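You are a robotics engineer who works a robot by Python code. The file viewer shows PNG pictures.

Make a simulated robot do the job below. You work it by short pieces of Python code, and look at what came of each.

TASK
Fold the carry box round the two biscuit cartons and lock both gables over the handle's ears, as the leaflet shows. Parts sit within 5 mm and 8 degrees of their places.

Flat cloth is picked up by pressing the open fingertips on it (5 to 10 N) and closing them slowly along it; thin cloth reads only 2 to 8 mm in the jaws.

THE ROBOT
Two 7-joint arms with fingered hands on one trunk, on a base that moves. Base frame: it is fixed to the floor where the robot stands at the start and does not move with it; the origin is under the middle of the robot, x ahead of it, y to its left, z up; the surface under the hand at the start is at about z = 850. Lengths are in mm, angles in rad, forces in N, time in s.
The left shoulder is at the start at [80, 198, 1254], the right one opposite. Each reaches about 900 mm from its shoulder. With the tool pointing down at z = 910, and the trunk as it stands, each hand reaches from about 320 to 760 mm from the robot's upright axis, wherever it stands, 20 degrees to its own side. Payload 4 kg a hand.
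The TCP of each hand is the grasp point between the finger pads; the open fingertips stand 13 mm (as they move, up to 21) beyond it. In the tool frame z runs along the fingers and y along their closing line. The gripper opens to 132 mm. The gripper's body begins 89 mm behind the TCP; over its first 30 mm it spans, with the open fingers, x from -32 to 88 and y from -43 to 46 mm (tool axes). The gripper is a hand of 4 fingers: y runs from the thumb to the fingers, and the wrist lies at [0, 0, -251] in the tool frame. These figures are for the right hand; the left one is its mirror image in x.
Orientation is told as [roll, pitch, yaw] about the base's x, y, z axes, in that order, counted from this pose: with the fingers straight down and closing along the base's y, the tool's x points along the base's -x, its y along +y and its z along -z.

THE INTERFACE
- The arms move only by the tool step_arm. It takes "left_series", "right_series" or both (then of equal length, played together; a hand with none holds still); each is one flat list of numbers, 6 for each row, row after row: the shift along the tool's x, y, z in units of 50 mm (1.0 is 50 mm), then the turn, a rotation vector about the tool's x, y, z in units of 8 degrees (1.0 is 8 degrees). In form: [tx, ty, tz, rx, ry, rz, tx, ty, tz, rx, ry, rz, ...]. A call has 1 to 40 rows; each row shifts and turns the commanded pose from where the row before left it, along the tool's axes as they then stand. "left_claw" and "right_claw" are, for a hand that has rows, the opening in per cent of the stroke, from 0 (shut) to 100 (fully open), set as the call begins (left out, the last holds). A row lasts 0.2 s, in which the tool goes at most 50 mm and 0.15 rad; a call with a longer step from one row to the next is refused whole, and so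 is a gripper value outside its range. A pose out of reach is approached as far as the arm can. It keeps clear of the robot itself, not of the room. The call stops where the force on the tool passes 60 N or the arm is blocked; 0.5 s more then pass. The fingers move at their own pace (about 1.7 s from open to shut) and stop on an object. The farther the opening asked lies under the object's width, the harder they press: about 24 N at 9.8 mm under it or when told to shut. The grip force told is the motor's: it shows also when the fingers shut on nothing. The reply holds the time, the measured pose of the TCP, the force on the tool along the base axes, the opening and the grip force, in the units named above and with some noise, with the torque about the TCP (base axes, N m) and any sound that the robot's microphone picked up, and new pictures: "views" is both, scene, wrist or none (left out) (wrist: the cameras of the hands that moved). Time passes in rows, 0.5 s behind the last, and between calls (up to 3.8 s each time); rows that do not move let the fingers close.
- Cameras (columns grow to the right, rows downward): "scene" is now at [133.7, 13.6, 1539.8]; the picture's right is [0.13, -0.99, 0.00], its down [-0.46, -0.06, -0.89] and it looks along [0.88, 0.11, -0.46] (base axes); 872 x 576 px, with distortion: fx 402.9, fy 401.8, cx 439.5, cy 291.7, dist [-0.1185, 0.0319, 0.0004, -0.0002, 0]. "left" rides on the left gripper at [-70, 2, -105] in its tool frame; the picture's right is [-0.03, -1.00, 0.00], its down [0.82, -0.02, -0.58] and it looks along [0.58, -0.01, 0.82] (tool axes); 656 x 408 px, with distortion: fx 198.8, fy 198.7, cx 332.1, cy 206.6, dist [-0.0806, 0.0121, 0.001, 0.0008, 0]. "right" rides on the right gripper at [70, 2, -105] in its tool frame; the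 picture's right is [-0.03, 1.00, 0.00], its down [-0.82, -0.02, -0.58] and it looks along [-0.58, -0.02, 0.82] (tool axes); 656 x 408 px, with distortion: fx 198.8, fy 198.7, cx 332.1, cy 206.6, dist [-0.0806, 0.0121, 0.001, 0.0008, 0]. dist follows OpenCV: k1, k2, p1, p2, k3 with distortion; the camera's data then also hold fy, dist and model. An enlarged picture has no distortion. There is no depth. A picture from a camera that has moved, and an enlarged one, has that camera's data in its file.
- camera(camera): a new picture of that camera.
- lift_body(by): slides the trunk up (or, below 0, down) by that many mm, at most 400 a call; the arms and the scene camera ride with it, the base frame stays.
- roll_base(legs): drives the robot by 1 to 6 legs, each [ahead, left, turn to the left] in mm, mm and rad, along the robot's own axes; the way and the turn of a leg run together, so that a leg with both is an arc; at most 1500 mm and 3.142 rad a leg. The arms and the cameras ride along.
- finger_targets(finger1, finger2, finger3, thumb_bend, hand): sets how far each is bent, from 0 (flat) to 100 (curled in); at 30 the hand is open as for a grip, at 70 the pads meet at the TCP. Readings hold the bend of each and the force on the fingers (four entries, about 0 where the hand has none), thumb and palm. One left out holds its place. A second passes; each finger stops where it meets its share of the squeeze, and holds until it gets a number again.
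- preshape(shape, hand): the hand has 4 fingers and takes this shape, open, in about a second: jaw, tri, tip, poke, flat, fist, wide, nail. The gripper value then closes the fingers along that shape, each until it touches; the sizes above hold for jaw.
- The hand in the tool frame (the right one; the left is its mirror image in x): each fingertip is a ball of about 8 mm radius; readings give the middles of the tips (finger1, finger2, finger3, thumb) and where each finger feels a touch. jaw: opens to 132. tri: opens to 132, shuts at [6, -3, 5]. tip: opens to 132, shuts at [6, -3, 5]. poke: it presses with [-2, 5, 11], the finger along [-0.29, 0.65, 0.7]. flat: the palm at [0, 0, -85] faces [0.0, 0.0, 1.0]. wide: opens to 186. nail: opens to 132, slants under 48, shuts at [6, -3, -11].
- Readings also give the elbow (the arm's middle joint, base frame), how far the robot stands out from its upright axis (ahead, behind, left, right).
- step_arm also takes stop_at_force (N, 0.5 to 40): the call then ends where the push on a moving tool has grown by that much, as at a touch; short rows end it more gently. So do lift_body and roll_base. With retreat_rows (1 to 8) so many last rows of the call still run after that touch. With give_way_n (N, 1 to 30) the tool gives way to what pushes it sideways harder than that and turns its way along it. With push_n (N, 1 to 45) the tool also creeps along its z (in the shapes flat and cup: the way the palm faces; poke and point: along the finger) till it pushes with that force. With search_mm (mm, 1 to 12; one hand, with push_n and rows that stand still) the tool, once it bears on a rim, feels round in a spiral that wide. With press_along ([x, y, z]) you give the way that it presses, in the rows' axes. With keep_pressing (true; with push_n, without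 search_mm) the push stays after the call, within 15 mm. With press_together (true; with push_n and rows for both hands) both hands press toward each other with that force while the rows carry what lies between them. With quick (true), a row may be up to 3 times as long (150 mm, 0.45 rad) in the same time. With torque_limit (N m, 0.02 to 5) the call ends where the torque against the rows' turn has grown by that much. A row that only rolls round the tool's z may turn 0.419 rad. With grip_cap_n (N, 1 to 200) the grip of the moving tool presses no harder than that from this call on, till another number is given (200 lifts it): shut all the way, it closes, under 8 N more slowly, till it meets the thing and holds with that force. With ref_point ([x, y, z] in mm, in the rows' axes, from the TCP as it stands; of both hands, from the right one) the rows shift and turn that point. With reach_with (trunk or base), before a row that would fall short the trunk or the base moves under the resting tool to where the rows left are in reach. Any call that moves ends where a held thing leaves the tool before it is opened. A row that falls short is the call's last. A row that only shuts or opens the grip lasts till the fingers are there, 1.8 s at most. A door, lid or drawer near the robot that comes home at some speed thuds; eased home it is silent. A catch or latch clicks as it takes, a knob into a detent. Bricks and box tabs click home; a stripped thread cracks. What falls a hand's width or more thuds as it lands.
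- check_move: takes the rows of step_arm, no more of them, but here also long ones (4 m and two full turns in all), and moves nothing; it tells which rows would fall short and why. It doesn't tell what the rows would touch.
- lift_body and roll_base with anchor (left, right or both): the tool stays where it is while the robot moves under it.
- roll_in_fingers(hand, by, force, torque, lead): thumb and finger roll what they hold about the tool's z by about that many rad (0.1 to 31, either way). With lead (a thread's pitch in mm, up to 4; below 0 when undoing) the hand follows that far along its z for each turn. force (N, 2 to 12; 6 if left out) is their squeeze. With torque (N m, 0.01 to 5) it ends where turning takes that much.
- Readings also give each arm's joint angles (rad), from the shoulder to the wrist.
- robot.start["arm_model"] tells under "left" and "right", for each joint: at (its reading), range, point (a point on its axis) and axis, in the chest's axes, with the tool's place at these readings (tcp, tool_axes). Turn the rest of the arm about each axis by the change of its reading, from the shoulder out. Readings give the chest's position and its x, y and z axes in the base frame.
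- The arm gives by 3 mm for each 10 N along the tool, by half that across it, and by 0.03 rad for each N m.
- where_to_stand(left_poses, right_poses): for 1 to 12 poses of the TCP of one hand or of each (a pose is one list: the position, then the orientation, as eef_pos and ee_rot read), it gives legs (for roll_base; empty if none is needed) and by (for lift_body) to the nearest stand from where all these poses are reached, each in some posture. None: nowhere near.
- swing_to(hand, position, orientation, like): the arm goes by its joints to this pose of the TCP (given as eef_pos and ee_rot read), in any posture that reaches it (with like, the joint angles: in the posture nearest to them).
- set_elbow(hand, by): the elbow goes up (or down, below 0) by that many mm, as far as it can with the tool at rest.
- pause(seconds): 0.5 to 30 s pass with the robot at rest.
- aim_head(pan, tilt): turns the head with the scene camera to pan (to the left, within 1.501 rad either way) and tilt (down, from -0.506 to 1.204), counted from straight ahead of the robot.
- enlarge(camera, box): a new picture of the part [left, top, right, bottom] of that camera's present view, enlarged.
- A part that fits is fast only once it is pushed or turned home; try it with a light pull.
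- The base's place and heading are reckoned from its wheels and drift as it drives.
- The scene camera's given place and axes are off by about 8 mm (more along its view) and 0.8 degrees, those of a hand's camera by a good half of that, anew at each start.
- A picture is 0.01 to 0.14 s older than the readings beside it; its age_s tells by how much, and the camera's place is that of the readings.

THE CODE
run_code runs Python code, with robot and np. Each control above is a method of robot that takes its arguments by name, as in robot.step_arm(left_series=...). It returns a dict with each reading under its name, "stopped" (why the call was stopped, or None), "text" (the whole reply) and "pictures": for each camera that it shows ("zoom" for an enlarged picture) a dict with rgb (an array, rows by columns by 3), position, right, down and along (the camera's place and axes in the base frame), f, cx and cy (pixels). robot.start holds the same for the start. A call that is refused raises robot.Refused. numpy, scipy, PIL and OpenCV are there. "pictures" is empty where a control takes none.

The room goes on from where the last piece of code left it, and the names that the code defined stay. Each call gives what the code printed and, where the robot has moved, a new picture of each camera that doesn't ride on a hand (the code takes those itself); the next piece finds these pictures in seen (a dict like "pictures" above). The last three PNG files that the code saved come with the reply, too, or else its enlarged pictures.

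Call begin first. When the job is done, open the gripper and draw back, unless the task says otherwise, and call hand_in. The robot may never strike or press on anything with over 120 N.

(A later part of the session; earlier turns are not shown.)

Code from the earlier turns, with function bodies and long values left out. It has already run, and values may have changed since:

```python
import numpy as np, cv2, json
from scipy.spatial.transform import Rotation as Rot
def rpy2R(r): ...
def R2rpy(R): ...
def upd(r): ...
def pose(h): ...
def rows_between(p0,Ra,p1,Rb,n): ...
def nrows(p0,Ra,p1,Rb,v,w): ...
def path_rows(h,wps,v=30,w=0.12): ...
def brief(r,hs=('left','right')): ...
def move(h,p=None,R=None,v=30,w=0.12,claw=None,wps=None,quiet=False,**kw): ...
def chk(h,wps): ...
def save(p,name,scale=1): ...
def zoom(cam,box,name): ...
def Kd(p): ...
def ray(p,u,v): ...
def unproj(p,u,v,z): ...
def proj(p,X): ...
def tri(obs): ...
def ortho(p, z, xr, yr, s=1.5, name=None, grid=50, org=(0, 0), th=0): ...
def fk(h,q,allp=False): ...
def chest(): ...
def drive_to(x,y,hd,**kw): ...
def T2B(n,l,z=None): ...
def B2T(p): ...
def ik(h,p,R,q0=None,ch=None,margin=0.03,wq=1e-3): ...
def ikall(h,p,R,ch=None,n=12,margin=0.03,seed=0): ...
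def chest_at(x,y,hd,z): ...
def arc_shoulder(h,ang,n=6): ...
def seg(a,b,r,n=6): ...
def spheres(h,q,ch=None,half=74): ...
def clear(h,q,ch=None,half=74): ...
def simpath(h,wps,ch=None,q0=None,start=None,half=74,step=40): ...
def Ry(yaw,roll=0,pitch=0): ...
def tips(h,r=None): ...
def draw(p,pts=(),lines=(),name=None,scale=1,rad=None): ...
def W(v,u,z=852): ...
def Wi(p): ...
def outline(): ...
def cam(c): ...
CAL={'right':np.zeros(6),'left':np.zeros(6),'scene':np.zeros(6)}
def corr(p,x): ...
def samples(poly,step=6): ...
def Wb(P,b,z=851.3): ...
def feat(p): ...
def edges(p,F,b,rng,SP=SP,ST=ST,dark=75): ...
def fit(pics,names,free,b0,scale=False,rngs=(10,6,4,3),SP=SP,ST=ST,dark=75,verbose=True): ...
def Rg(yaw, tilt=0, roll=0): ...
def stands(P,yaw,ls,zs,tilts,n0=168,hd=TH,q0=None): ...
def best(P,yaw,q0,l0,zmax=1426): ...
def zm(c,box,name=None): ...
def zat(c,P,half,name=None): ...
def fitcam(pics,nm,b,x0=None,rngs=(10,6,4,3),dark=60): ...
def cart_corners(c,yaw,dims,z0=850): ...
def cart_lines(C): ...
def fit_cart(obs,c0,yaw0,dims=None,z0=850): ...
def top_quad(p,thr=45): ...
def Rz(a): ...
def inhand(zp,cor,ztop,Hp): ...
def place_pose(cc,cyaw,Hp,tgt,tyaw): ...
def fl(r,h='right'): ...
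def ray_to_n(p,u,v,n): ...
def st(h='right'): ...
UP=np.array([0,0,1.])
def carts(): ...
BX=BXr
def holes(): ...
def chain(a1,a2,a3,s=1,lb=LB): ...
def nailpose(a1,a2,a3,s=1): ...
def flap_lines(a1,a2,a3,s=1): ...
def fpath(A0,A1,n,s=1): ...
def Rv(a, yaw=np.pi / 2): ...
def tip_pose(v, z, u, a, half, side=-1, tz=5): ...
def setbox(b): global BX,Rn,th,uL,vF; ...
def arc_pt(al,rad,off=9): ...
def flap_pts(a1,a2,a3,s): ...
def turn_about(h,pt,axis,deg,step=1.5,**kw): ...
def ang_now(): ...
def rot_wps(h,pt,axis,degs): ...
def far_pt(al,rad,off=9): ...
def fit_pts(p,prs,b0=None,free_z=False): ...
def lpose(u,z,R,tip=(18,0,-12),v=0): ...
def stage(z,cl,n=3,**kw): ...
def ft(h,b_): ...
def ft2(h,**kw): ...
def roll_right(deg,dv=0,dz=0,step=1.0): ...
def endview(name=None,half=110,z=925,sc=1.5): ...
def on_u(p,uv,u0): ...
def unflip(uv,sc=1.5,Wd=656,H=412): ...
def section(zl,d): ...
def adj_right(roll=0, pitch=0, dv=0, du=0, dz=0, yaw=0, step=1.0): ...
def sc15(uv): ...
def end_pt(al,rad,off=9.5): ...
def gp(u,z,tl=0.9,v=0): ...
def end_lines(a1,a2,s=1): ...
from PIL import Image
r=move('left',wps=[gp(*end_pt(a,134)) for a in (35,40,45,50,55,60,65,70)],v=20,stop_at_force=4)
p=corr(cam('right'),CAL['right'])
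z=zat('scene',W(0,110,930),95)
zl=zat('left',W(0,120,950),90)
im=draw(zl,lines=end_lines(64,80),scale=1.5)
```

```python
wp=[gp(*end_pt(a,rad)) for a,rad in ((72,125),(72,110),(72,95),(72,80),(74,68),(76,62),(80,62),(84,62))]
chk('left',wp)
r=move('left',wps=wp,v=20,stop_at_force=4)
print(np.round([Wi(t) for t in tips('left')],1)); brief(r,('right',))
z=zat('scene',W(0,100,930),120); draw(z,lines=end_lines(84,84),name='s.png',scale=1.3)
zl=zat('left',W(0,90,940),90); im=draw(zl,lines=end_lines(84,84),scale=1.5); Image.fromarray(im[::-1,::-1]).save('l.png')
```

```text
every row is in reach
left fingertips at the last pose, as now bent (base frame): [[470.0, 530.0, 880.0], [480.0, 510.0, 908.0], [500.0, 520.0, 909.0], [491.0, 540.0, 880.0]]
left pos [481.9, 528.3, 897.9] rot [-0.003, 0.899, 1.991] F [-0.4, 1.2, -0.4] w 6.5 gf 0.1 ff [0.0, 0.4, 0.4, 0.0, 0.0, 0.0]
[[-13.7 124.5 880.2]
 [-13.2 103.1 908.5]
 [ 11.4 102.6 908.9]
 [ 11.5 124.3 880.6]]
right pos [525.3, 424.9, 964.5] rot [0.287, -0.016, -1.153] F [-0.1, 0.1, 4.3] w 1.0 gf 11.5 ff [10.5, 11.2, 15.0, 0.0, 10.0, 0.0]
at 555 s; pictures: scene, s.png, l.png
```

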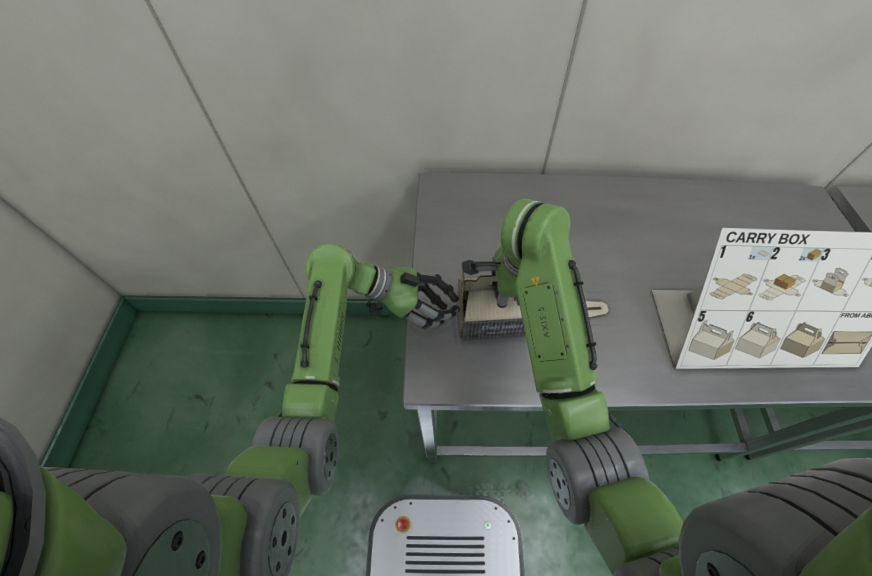

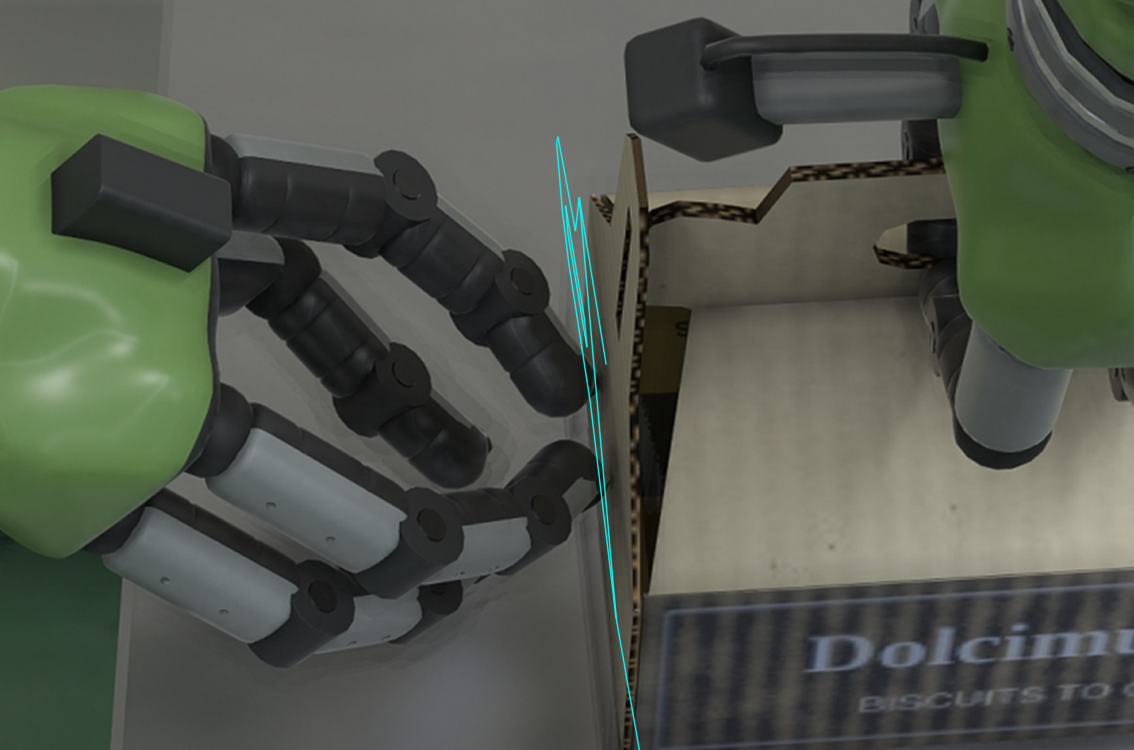

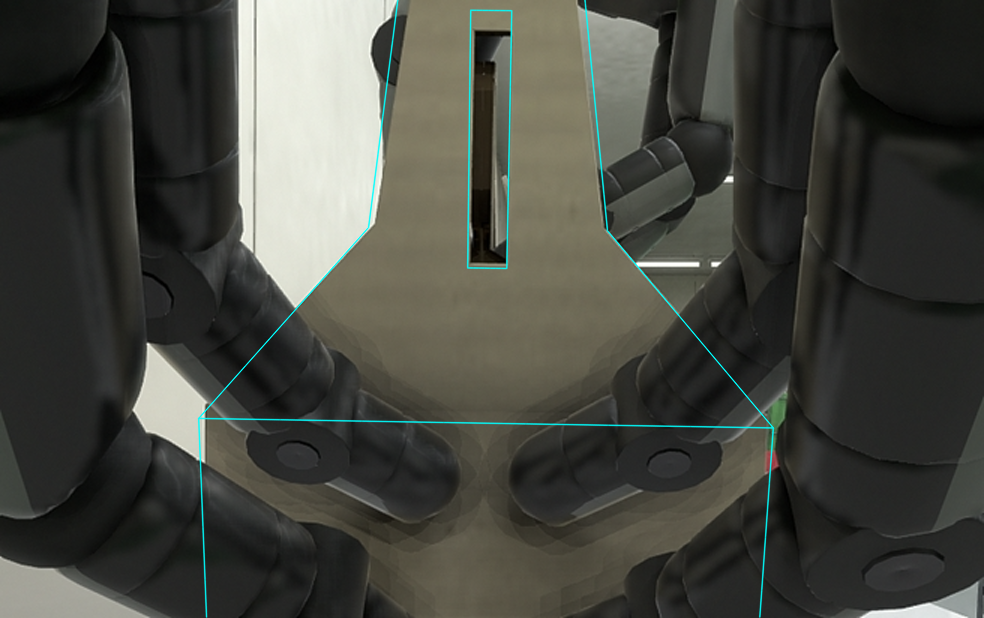

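```python
r=move('left',wps=[gp(*end_pt(88,62))],v=5,stop_at_force=3)
r=upd(robot.pause(seconds=1)); print(r['left_mean force'], r['left_finger forces'])
z=zat('scene',W(0,100,930),120,'s0.png')
r=move('left',wps=[gp(*end_pt(a,62)) for a in (80,70,60,52)]+[gp(160,900),gp(240,920)],v=25)
z=zat('scene',W(0,100,930),140); draw(z,lines=end_lines(58,65),name='s.png',scale=1.3)
p=corr(cam('left'),CAL['left']); im=draw(p,lines=end_lines(58,65),scale=2); Image.fromarray(im[::-1,::-1]).save('l.png')
st('left'); st('right')
```

```text
left pos [484.9, 527.0, 899.3] rot [-0.003, 0.899, 1.989] F [-0.4, 1.3, 0.4] w 6.5 gf 0.0 ff [0.0, 0.1, 0.2, 0.0, 0.0, 0.0]
STOPPED stopped in row 2 (left hand): the force on the tool changed by as much as was asked; the commanded pose now lies on the row's line, as far along as the tool got
[-0.22, 0.12, 0.4] [0.0, 0.1, 0.2, 0.1, 0.0, 0.0]
left pos [423.6, 654.0, 908.0] rot [-0.004, 0.903, 1.997] F [0.3, -1.5, 0.8] w 6.5 gf 0.0 ff [0.0, 0.0, 0.0, 0.0, 0.0, 0.0]
   q [0.316, 0.154, 0.295, 1.227, 1.744, -2.292, -2.374] chest z 1370.7 clear [570. 394.  42.] T [607.53 487.92 908.  ]
   q [-0.216, -0.195, 0.867, 1.384, 2.29, 2.218, 2.482] chest z 1370.7 clear [304. 372. 126.] T [632.06 236.92 965.8 ]
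at 559 s; pictures: scene, s0.png, s.png, l.png
```

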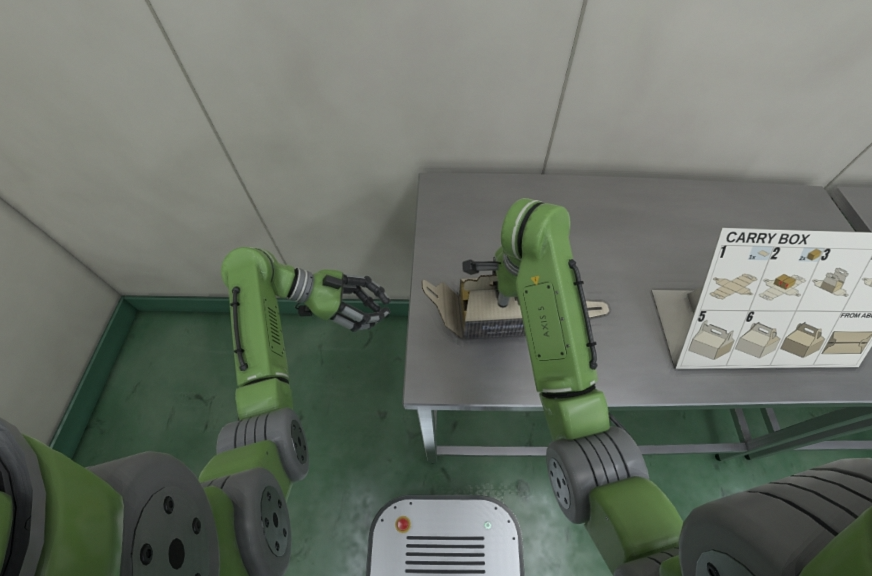

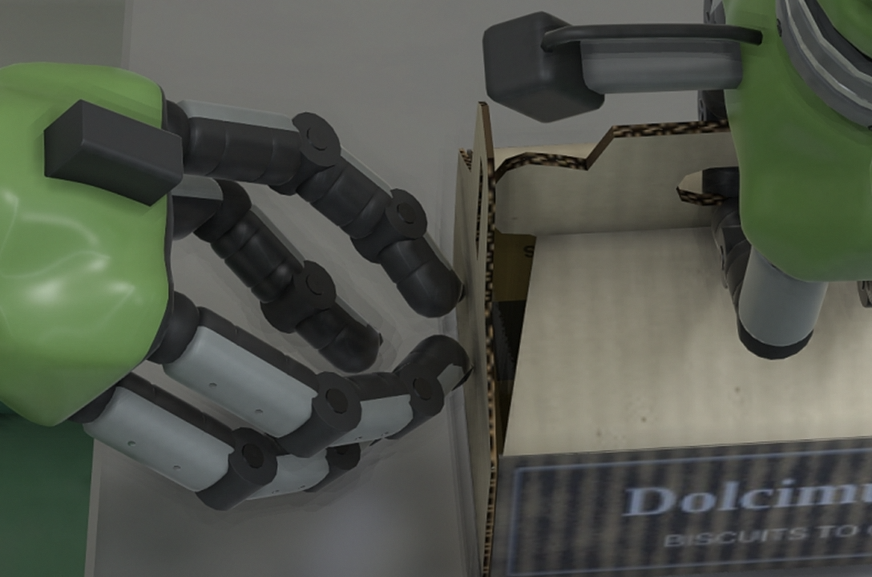

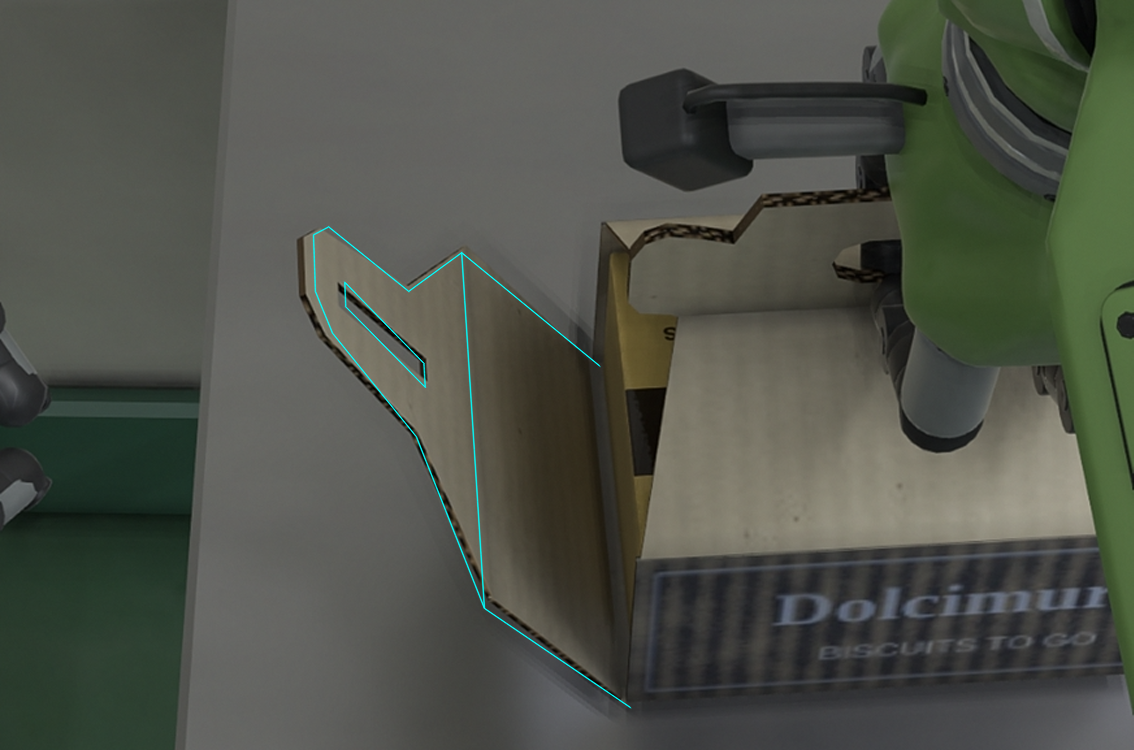

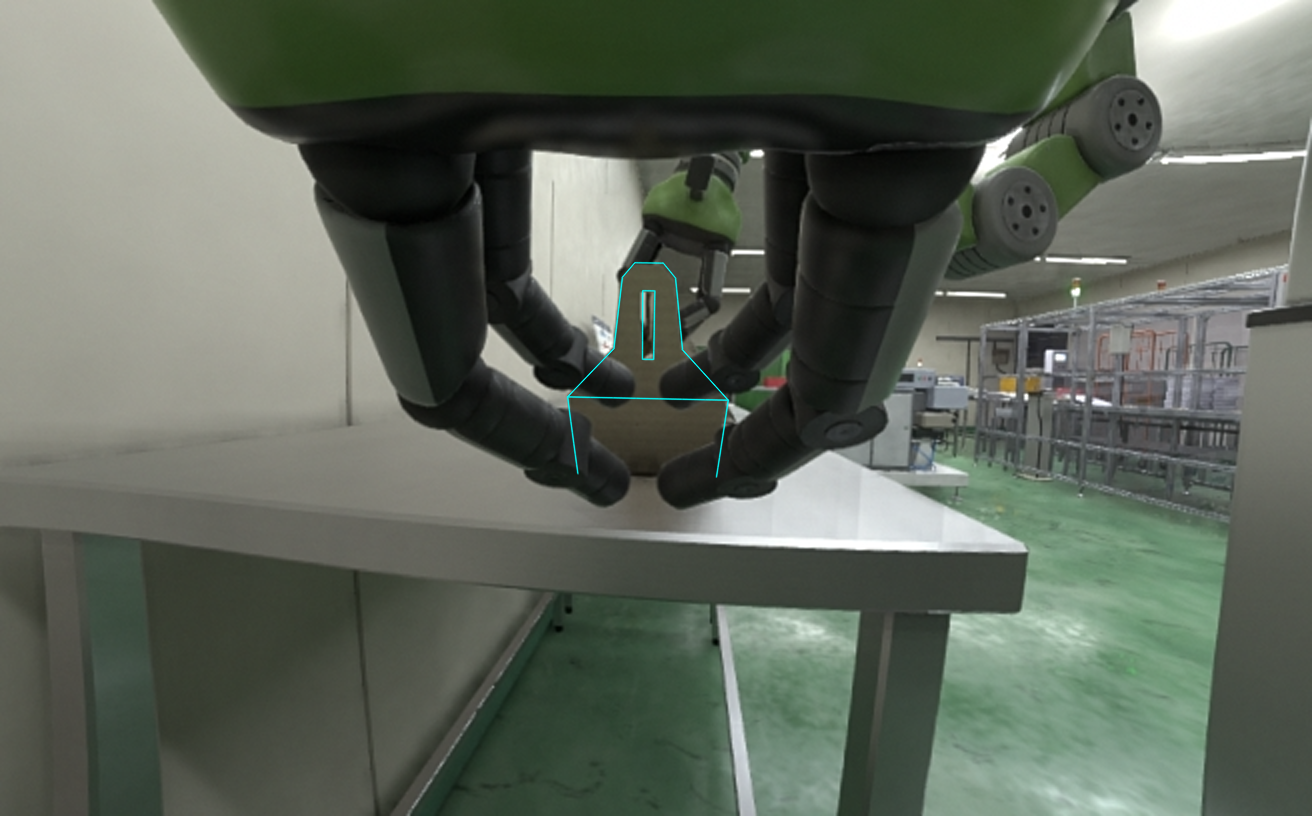

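```python
r=move('left',wps=[gp(310,940)],v=40)
r=adj_right(dz=1.0)
c=tips('right').mean(0); print(Wi(c))
wp=rot_wps('right',c,UP,list(range(15,181,15)))
chk('right',wp)
simpath('right',wp)
```

```text
left pos [399.4, 717.8, 929.6] rot [-0.004, 0.903, 1.997] F [0.6, -0.1, -0.2] w 6.5 gf 0.0 ff [0.0, 0.0, 0.0, 0.0, 0.1, 0.1]
R [ -4.14   6.54 966.4 ] [0.284, -0.021, -1.154] w 0.5 F(v,u,z) [-0.28 -0.75  0.55] T [-0.07  0.07  0.04] [[8.4, 24.1, 962.6], [8.3, -12.3, 962.8], [-5.8, -11.7, 963.2], [-5.8, 23.7, 963.2]]
[  1.29   5.94 962.95]
every row is in reach
right fingertips at the last pose, as now bent (base frame): [[532.0, 406.0, 961.0], [517.0, 439.0, 962.0], [531.0, 445.0, 962.0], [545.0, 412.0, 963.0]]
  -> [632. 238. 966.] q [-0.17 -0.2   0.89  1.36  2.39  2.2   2.21] err 0 0.00 clear leaflet,wall,table [295. 369. 126.]
  -> [633. 236. 966.] q [-0.12 -0.2   0.91  1.32  2.47  2.21  1.92] err 0 0.00 clear leaflet,wall,table [276. 371. 126.]
  -> [634. 235. 966.] q [-0.08 -0.18  0.94  1.25  2.52  2.24  1.62] err 0 0.00 clear leaflet,wall,table [262. 378. 126.]
  -> [635. 234. 966.] q [-0.05 -0.14  0.97  1.15  2.55  2.29  1.32] err 0 0.00 clear leaflet,wall,table [254. 389. 126.]
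  -> [636. 234. 966.] q [-0.03 -0.09  1.01  1.03  2.55  2.35  1.01] err 0 0.00 clear leaflet,wall,table [249. 403. 126.]
  -> [638. 234. 966.] q [-0.02 -0.03  1.04  0.9   2.53  2.4   0.71] err 0 0.00 clear leaflet,wall,table [245. 398. 126.]
  -> [639. 234. 966.] q [-0.02  0.04  1.06  0.75  2.49  2.44  0.41] err 0 0.00 clear leaflet,wall,table [245. 378. 126.]
  -> [640. 234. 966.] q [-0.04  0.11  1.08  0.6   2.45  2.47  0.13] err 0 0.00 clear leaflet,wall,table [250. 360. 126.]
  -> [641. 235. 966.] q [-0.06  0.19  1.09  0.45  2.4   2.48 -0.13] err 0 0.00 clear leaflet,wall,table [248. 345. 126.]
  -> [642. 236. 966.] q [-0.09  0.27  1.09  0.32  2.36  2.47 -0.37] err 0 0.00 clear leaflet,wall,table [246. 333. 126.]
  -> [643. 238. 966.] q [-0.12  0.34  1.09  0.21  2.32  2.44 -0.6 ] err 0 0.00 clear leaflet,wall,table [247. 326. 126.]
  -> [643. 239. 966.] q [-0.16  0.38  1.1   0.12  2.28  2.4  -0.82] err 0 0.00 clear leaflet,wall,table [254. 323. 126.]
at 563 s; pictures: scene
```

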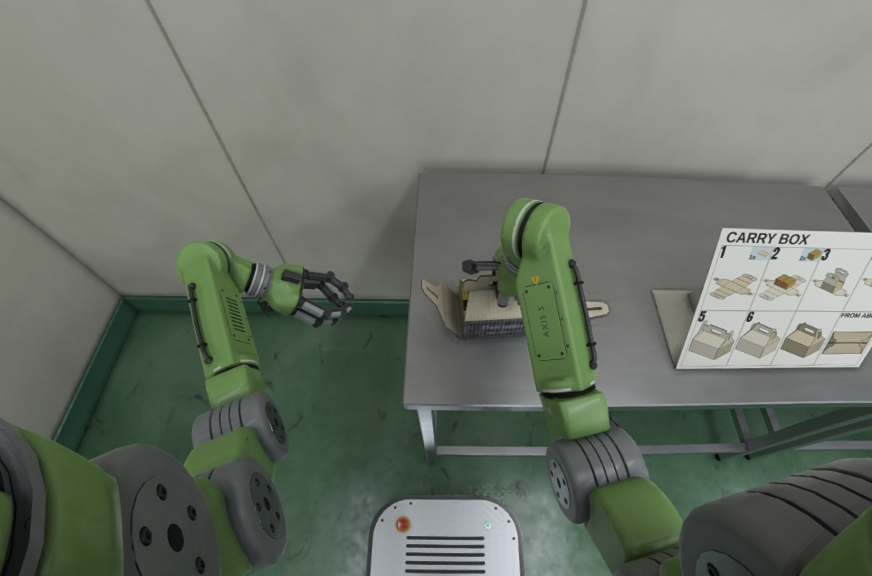

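```python
C0=tips('right').mean(0); P0r,R0r=pose('right'); BXl0=dict(BX)
def turn_to(d0,d1,step=2.0,**kw):
    ds=np.linspace(d0,d1,int(np.ceil(abs(d1-d0)/step))+1)[1:]
    wp=[]
    for d in ds:
        Q=Rot.from_rotvec(UP*np.radians(d)).as_matrix(); wp.append((C0+Q@(P0r-C0),Q@R0r))
    r=move('right',wps=wp,v=20,w=0.06,**kw); print(r['right_torque'],np.round(tips('right').mean(0)-C0,1)); st('right'); return r
r=turn_to(0,30,stop_at_force=8)
p=corr(cam('right'),CAL['right']); draw(p,name='r.png',scale=1.5)
z=zat('scene',W(0,0,900),260,'s.png')
```

```text
right pos [527.0, 423.0, 967.4] rot [0.289, -0.022, -0.633] F [0.1, 0.4, 2.2] w 0.3 gf 12.4 ff [12.0, 10.6, 14.4, 0.0, 10.5, 0.0]
[-0.07, -0.03, -0.1] [0.2 0.1 1.6]
   q [-0.119, -0.208, 0.908, 1.342, 2.47, 2.215, 1.922] chest z 1370.7 clear [275. 376. 126.] T [633.17 236.13 967.4 ]
at 566 s; pictures: scene, r.png, s.png
```

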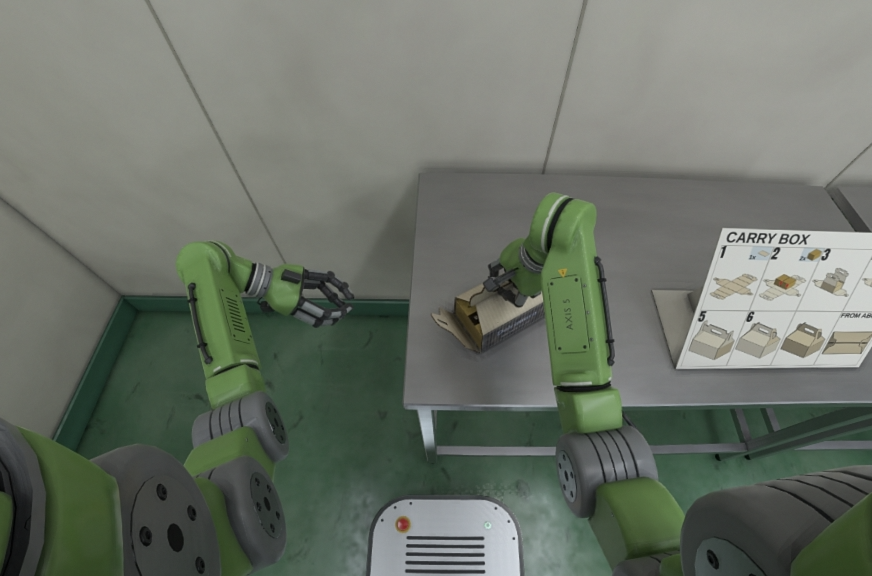

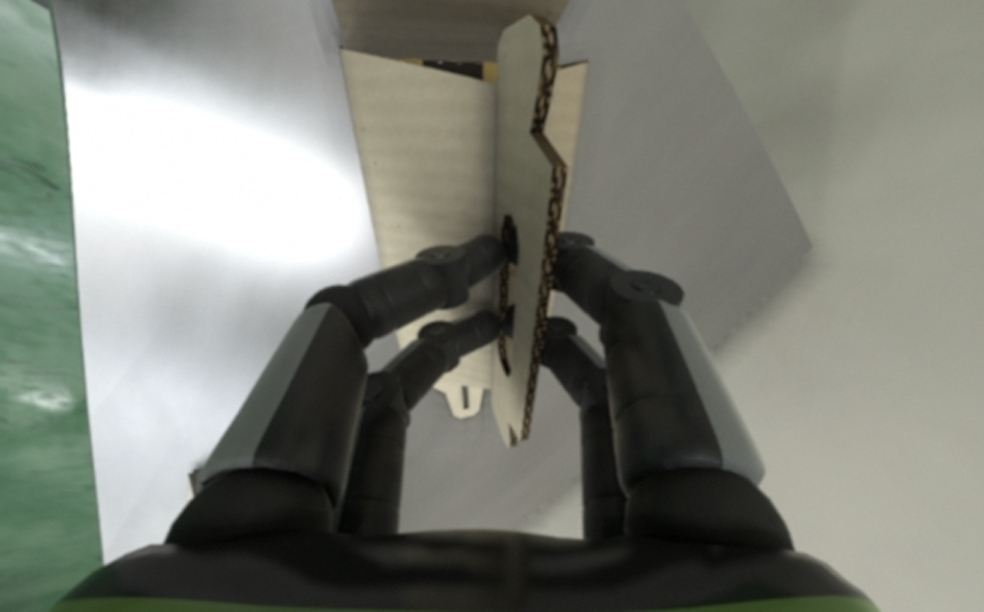

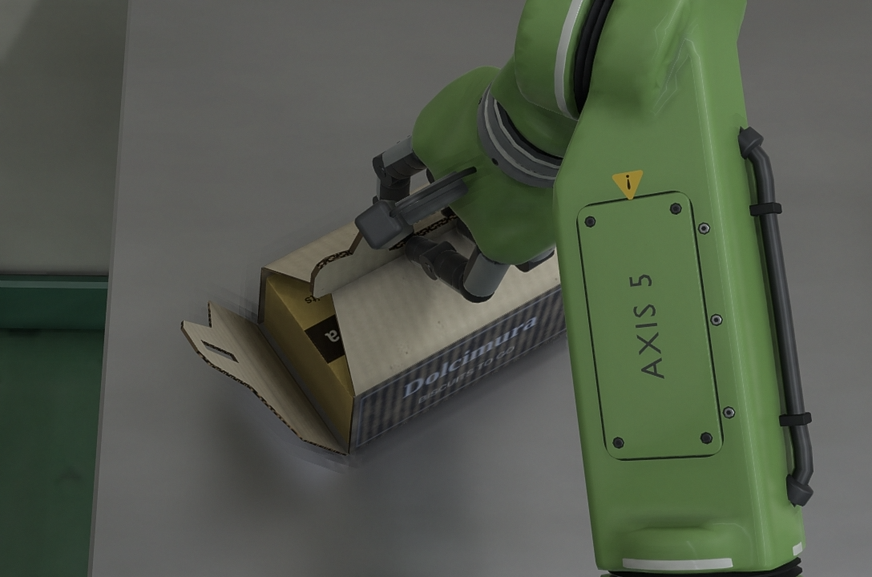

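```python
z=zm('right',[270,110,400,250],'r.png')
z=zat('scene',tips('right').mean(0),80,'s.png')
r=upd(robot.pause(seconds=1.5)); print(r['right_mean force'],r['right_torque'],r['right_fingertips'],r['right_gripper_width']); print([ (k,r[k]) for k in r if k.startswith('right') and 'touch' in k])
```

```text
[0.23, -0.16, 1.66] [-0.07, -0.06, -0.09] [[18.0, 12.8, 7.1], [-17.3, 11.3, 6.3], [-18.1, -4.4, 3.1], [17.3, -0.6, 0.9]] 0.5
[('right_touch', [[18.8, 6.7, 5.9], [-18.4, 6.2, 4.8], [-20.0, -0.1, 7.9], [17.2, 3.9, 3.5]])]
at 568 s; pictures: scene, r.png, s.png
```

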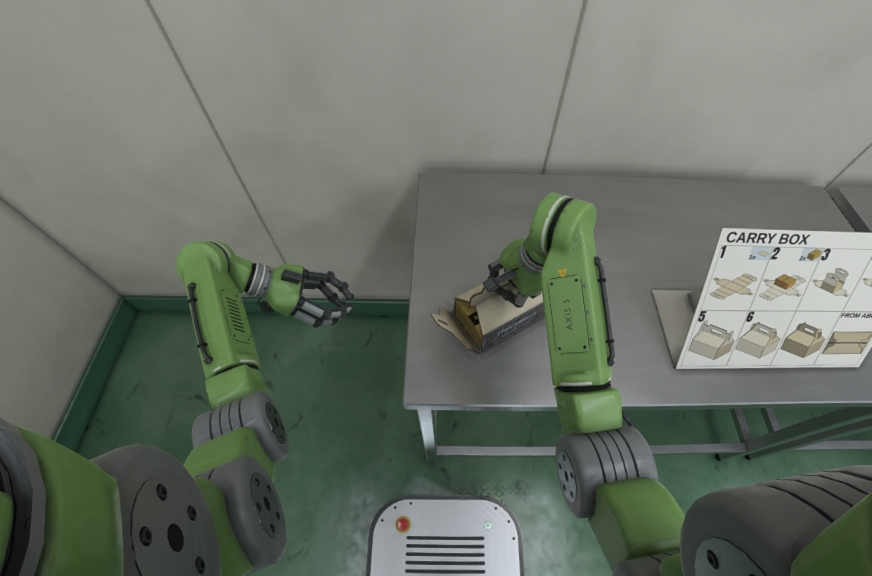

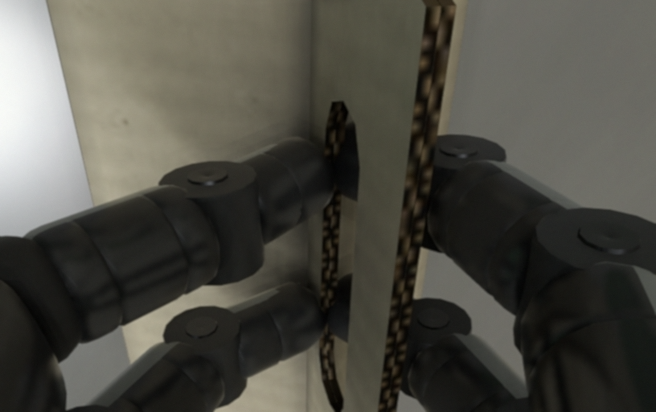

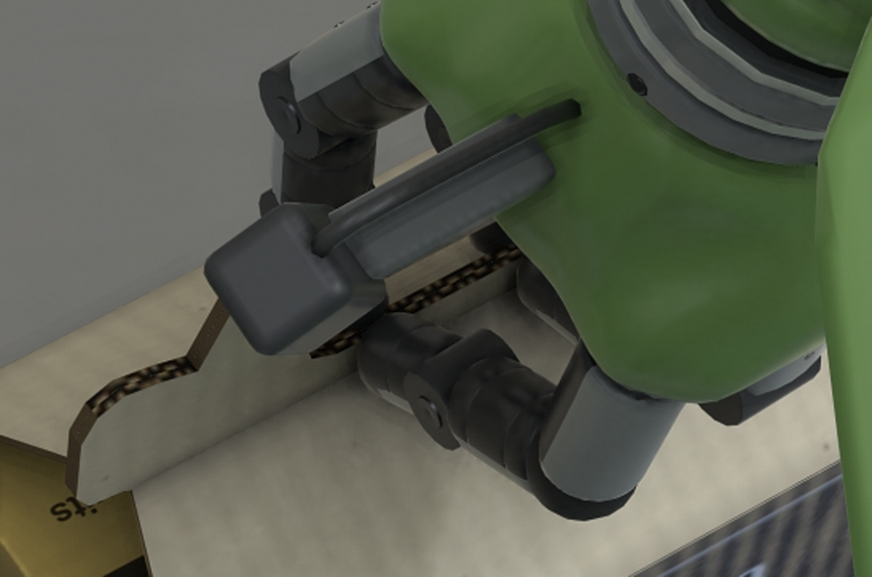

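```python
C0=C0-UP*1.0; P0r=P0r-UP*1.0
r=turn_to(29.9,30)
r=upd(robot.pause(seconds=1.5)); print(r['right_mean force'],r['right_torque'],r['right_fingertips'],r['right_gripper_width'])
r=turn_to(30,60,stop_at_force=8)
r=turn_to(60,90,stop_at_force=8)
r=upd(robot.pause(seconds=1.5)); print(r['right_mean force'],r['right_torque'],r['right_fingertips'],r['right_gripper_width'])
p=corr(cam('right'),CAL['right']); draw(p,name='r.png',scale=1.5)
z=zat('scene',W(0,0,900),200,'s.png')
```

```text
right pos [526.4, 422.5, 965.4] rot [0.28, -0.022, -0.628] F [0.5, -1.0, 4.4] w 0.6 gf 12.3 ff [12.4, 10.3, 14.9, 0.0, 10.3, 0.1]
[-0.08, -0.07, -0.15] [-0.4 -0.2  0.8]
   q [-0.12, -0.201, 0.908, 1.332, 2.463, 2.22, 1.915] chest z 1370.8 clear [274. 376. 127.] T [632.44 235.85 965.4 ]
[0.46, -0.34, 4.38] [-0.07, -0.08, -0.16] [[18.0, 12.8, 7.1], [-17.3, 11.3, 6.3], [-18.3, -4.1, 3.1], [17.3, -0.6, 0.9]] 0.6
right pos [529.9, 421.6, 964.8] rot [0.29, -0.024, -0.107] F [0.9, -0.6, 4.2] w 0.7 gf 11.7 ff [13.0, 10.0, 16.2, 0.0, 10.2, 0.0]
[-0.06, -0.14, -0.17] [ 0.6 -0.1 -0.1]
   q [-0.044, -0.143, 0.953, 1.182, 2.553, 2.295, 1.314] chest z 1370.7 clear [253. 396. 126.] T [635.48 233.89 964.8 ]
right pos [532.3, 422.8, 966.3] rot [0.281, -0.018, 0.409] F [0.7, 0.2, 1.6] w 1.1 gf 12.2 ff [13.1, 9.6, 14.7, 0.0, 11.0, 0.0]
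[0.06, -0.15, -0.15] [0.2 0.8 1.3]
   q [-0.021, -0.035, 1.018, 0.932, 2.513, 2.423, 0.702] chest z 1370.3 clear [246. 400. 127.] T [638.14 234.28 966.3 ]
[0.4, -0.43, 3.33] [-0.01, -0.07, -0.14] [[18.0, 12.8, 7.1], [-18.0, 11.4, 7.0], [-17.8, -4.3, 2.4], [18.3, -1.3, 0.8]] 0.9
at 579 s; pictures: scene, r.png, s.png
```

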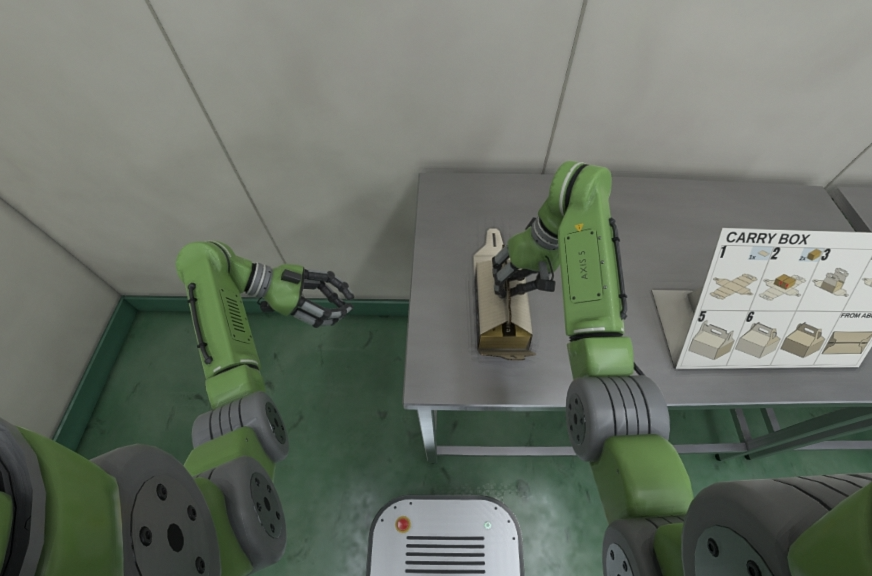

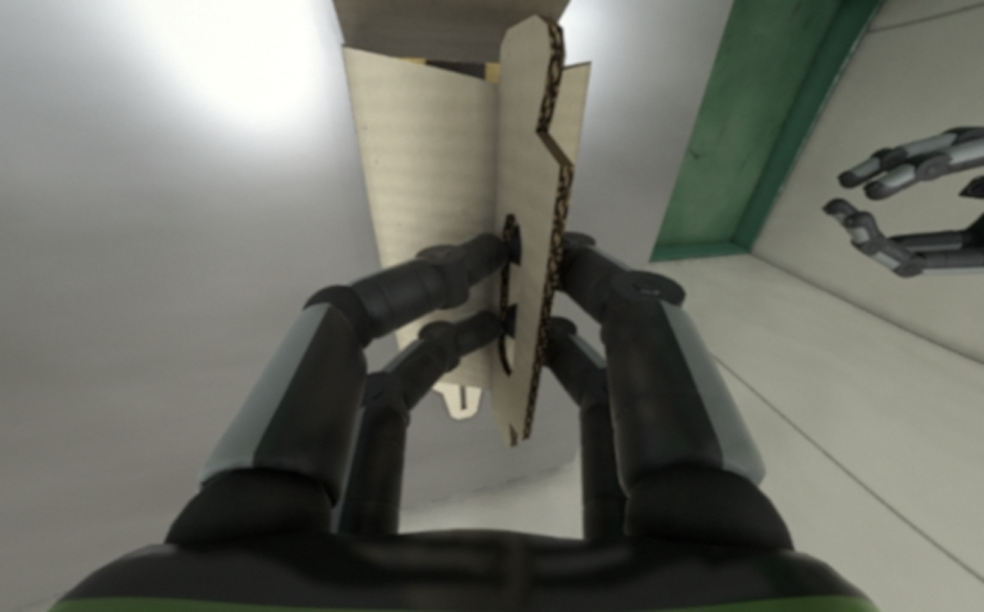

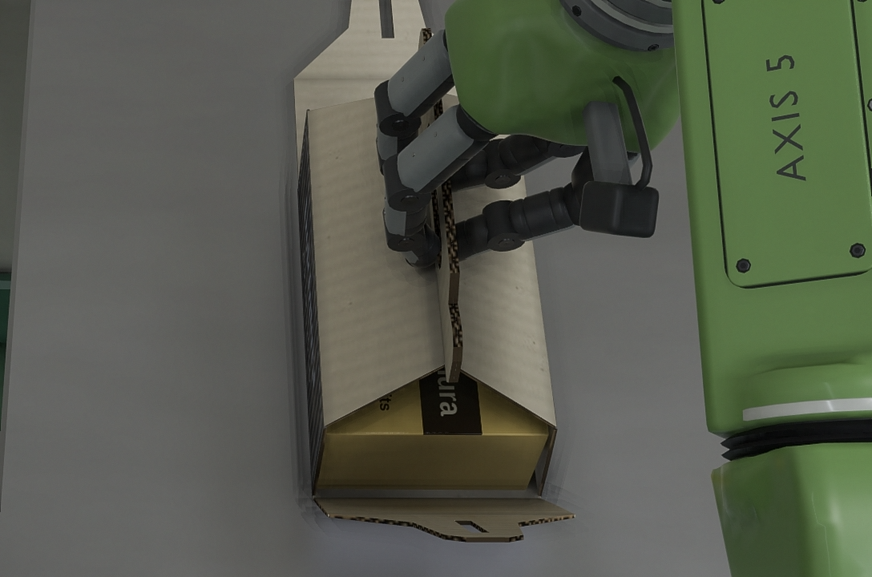

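```python
for a,b in ((90,120),(120,150),(150,183)):
    r=turn_to(a,b,stop_at_force=8)
    if r['stopped']: break
r=upd(robot.pause(seconds=1.5)); print(r['right_mean force'],r['right_torque'],r['right_fingertips'],r['right_gripper_width'])
p=corr(cam('right'),CAL['right']); draw(p,name='r.png',scale=1.5)
z=zat('scene',W(0,40,900),240); draw(z,lines=end_lines(0,0),name='s.png',scale=1.3)
p=corr(cam('left'),CAL['left']); im=draw(p,lines=end_lines(0,0),scale=2); Image.fromarray(im[::-1,::-1]).save('l.png')
```

```text
right pos [535.5, 424.4, 965.1] rot [0.287, -0.024, 0.941] F [0.0, -1.3, 3.5] w 1.1 gf 11.7 ff [14.1, 9.5, 16.4, 0.1, 10.4, 0.1]
[0.06, -0.07, -0.18] [0.5 0.3 0.5]
   q [-0.037, 0.103, 1.061, 0.644, 2.436, 2.494, 0.113] chest z 1370.3 clear [252. 363. 126.] T [641.68 234.79 965.1 ]
right pos [535.1, 426.5, 964.6] rot [0.285, -0.021, 1.466] F [0.4, 1.0, 3.3] w 1.1 gf 11.8 ff [13.3, 9.7, 14.1, 0.1, 11.2, 0.1]
[0.09, -0.05, -0.17] [-0.7  0.2 -0.3]
   q [-0.089, 0.248, 1.091, 0.351, 2.349, 2.477, -0.384] chest z 1374.9 clear [245. 334. 128.] T [641.96 236.91 964.6 ]
right pos [533.7, 429.5, 965.9] rot [0.289, -0.015, 2.04] F [1.5, 0.0, 2.6] w 0.9 gf 11.8 ff [13.0, 9.3, 13.5, 0.1, 11.8, 0.0]
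[0.12, 0.02, -0.11] [-1.6  0.1  1. ]
   q [-0.168, 0.356, 1.089, 0.188, 2.206, 2.477, -0.913] chest z 1369.8 clear [262. 327. 129.] T [641.57 240.2  965.9 ]
[0.6, 0.59, 2.26] [0.1, 0.06, -0.15] [[18.0, 12.8, 7.1], [-17.7, 10.3, 6.6], [-18.2, -2.9, 2.9], [16.5, -2.3, 1.0]] 0.9
at 591 s; pictures: scene, r.png, s.png, l.png
```

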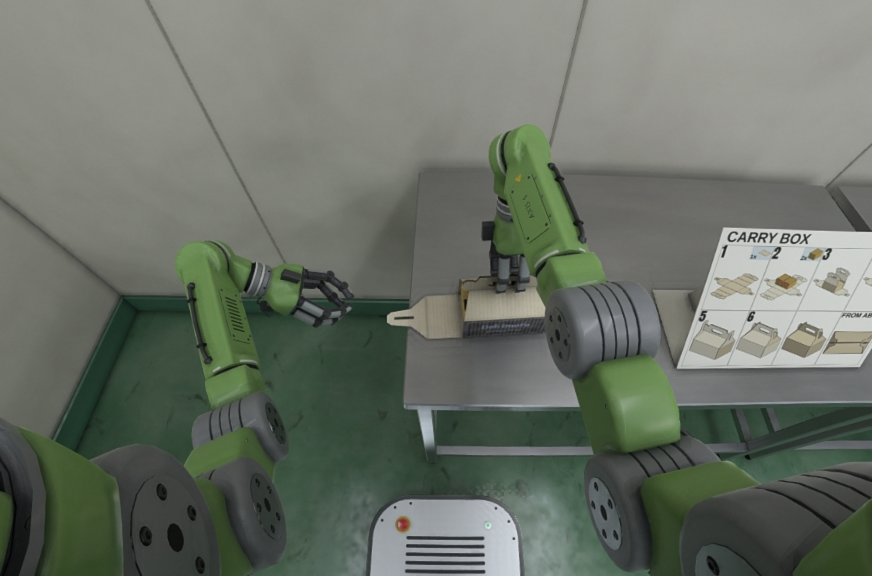

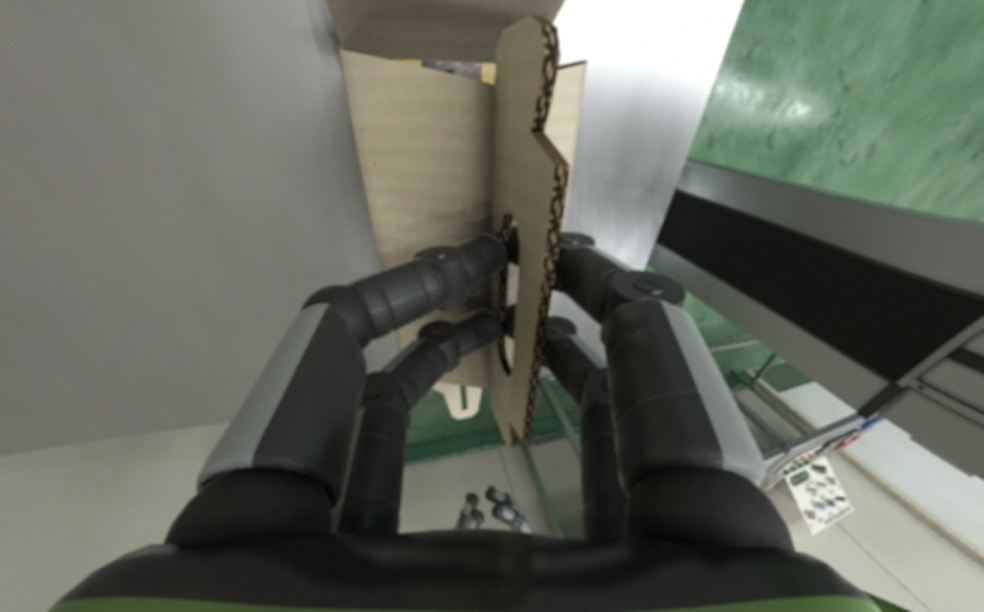

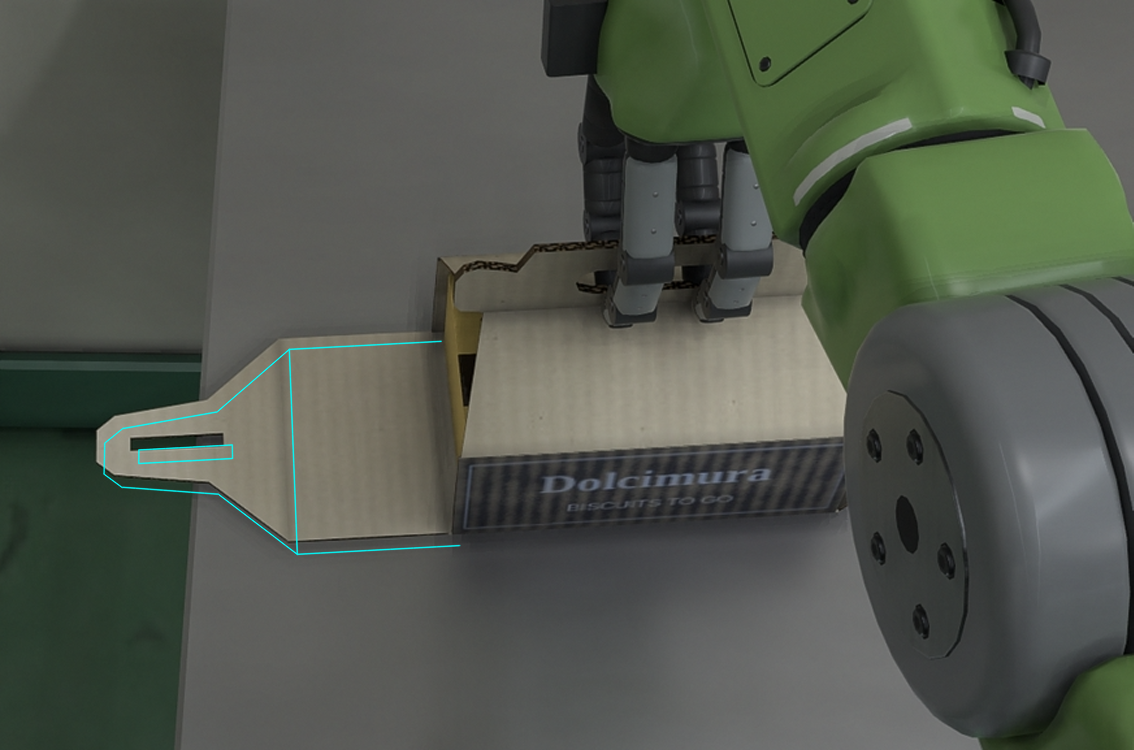

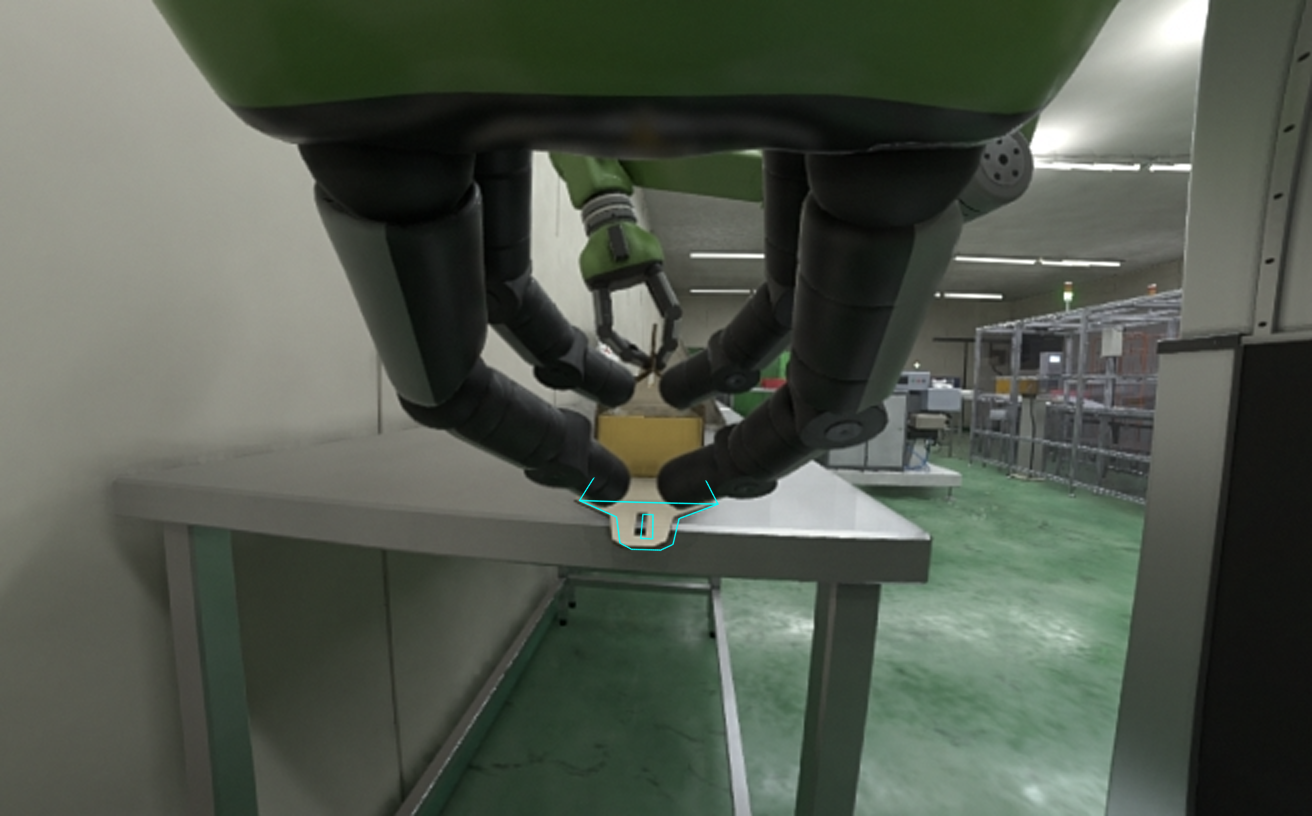

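```python
r=turn_to(183,180.5)
r=move('left',wps=[gp(290,930)],v=30,claw=50)
r=upd(robot.pause(seconds=1.5)); print(r['right_mean force'],r['right_torque'],r['right_fingertips'],r['right_gripper_width'])
zl=zat('left',W(0,170,880),95); im=draw(zl,lines=end_lines(0,0),scale=1.5); Image.fromarray(im).save('l.png')
ze=endview('e.png')
```

```text
right pos [537.1, 428.8, 966.3] rot [0.282, -0.023, 2.006] F [-1.4, 1.5, 2.8] w 1.6 gf 12.2 ff [12.5, 10.3, 9.2, 0.0, 13.4, 0.0]
[0.0, -0.05, 0.03] [ 1.8 -0.7  1.6]
   q [-0.157, 0.346, 1.086, 0.209, 2.22, 2.478, -0.888] chest z 1369.8 clear [258. 327. 129.] T [644.58 238.47 966.3 ]
left pos [405.0, 697.5, 919.0] rot [-0.002, 0.892, 1.989] F [0.2, -0.1, -0.1] w 48.7 gf 0.0 ff [0.0, 0.1, 0.0, 0.0, 0.0, 0.1]
[-0.57, 0.48, 4.2] [0.03, 0.0, 0.01] [[17.7, 11.5, 6.5], [-18.1, 10.9, 7.1], [-17.7, -2.9, 3.3], [16.8, -2.1, 1.3]] 1.6
at 594 s; pictures: scene, l.png, e.png
```

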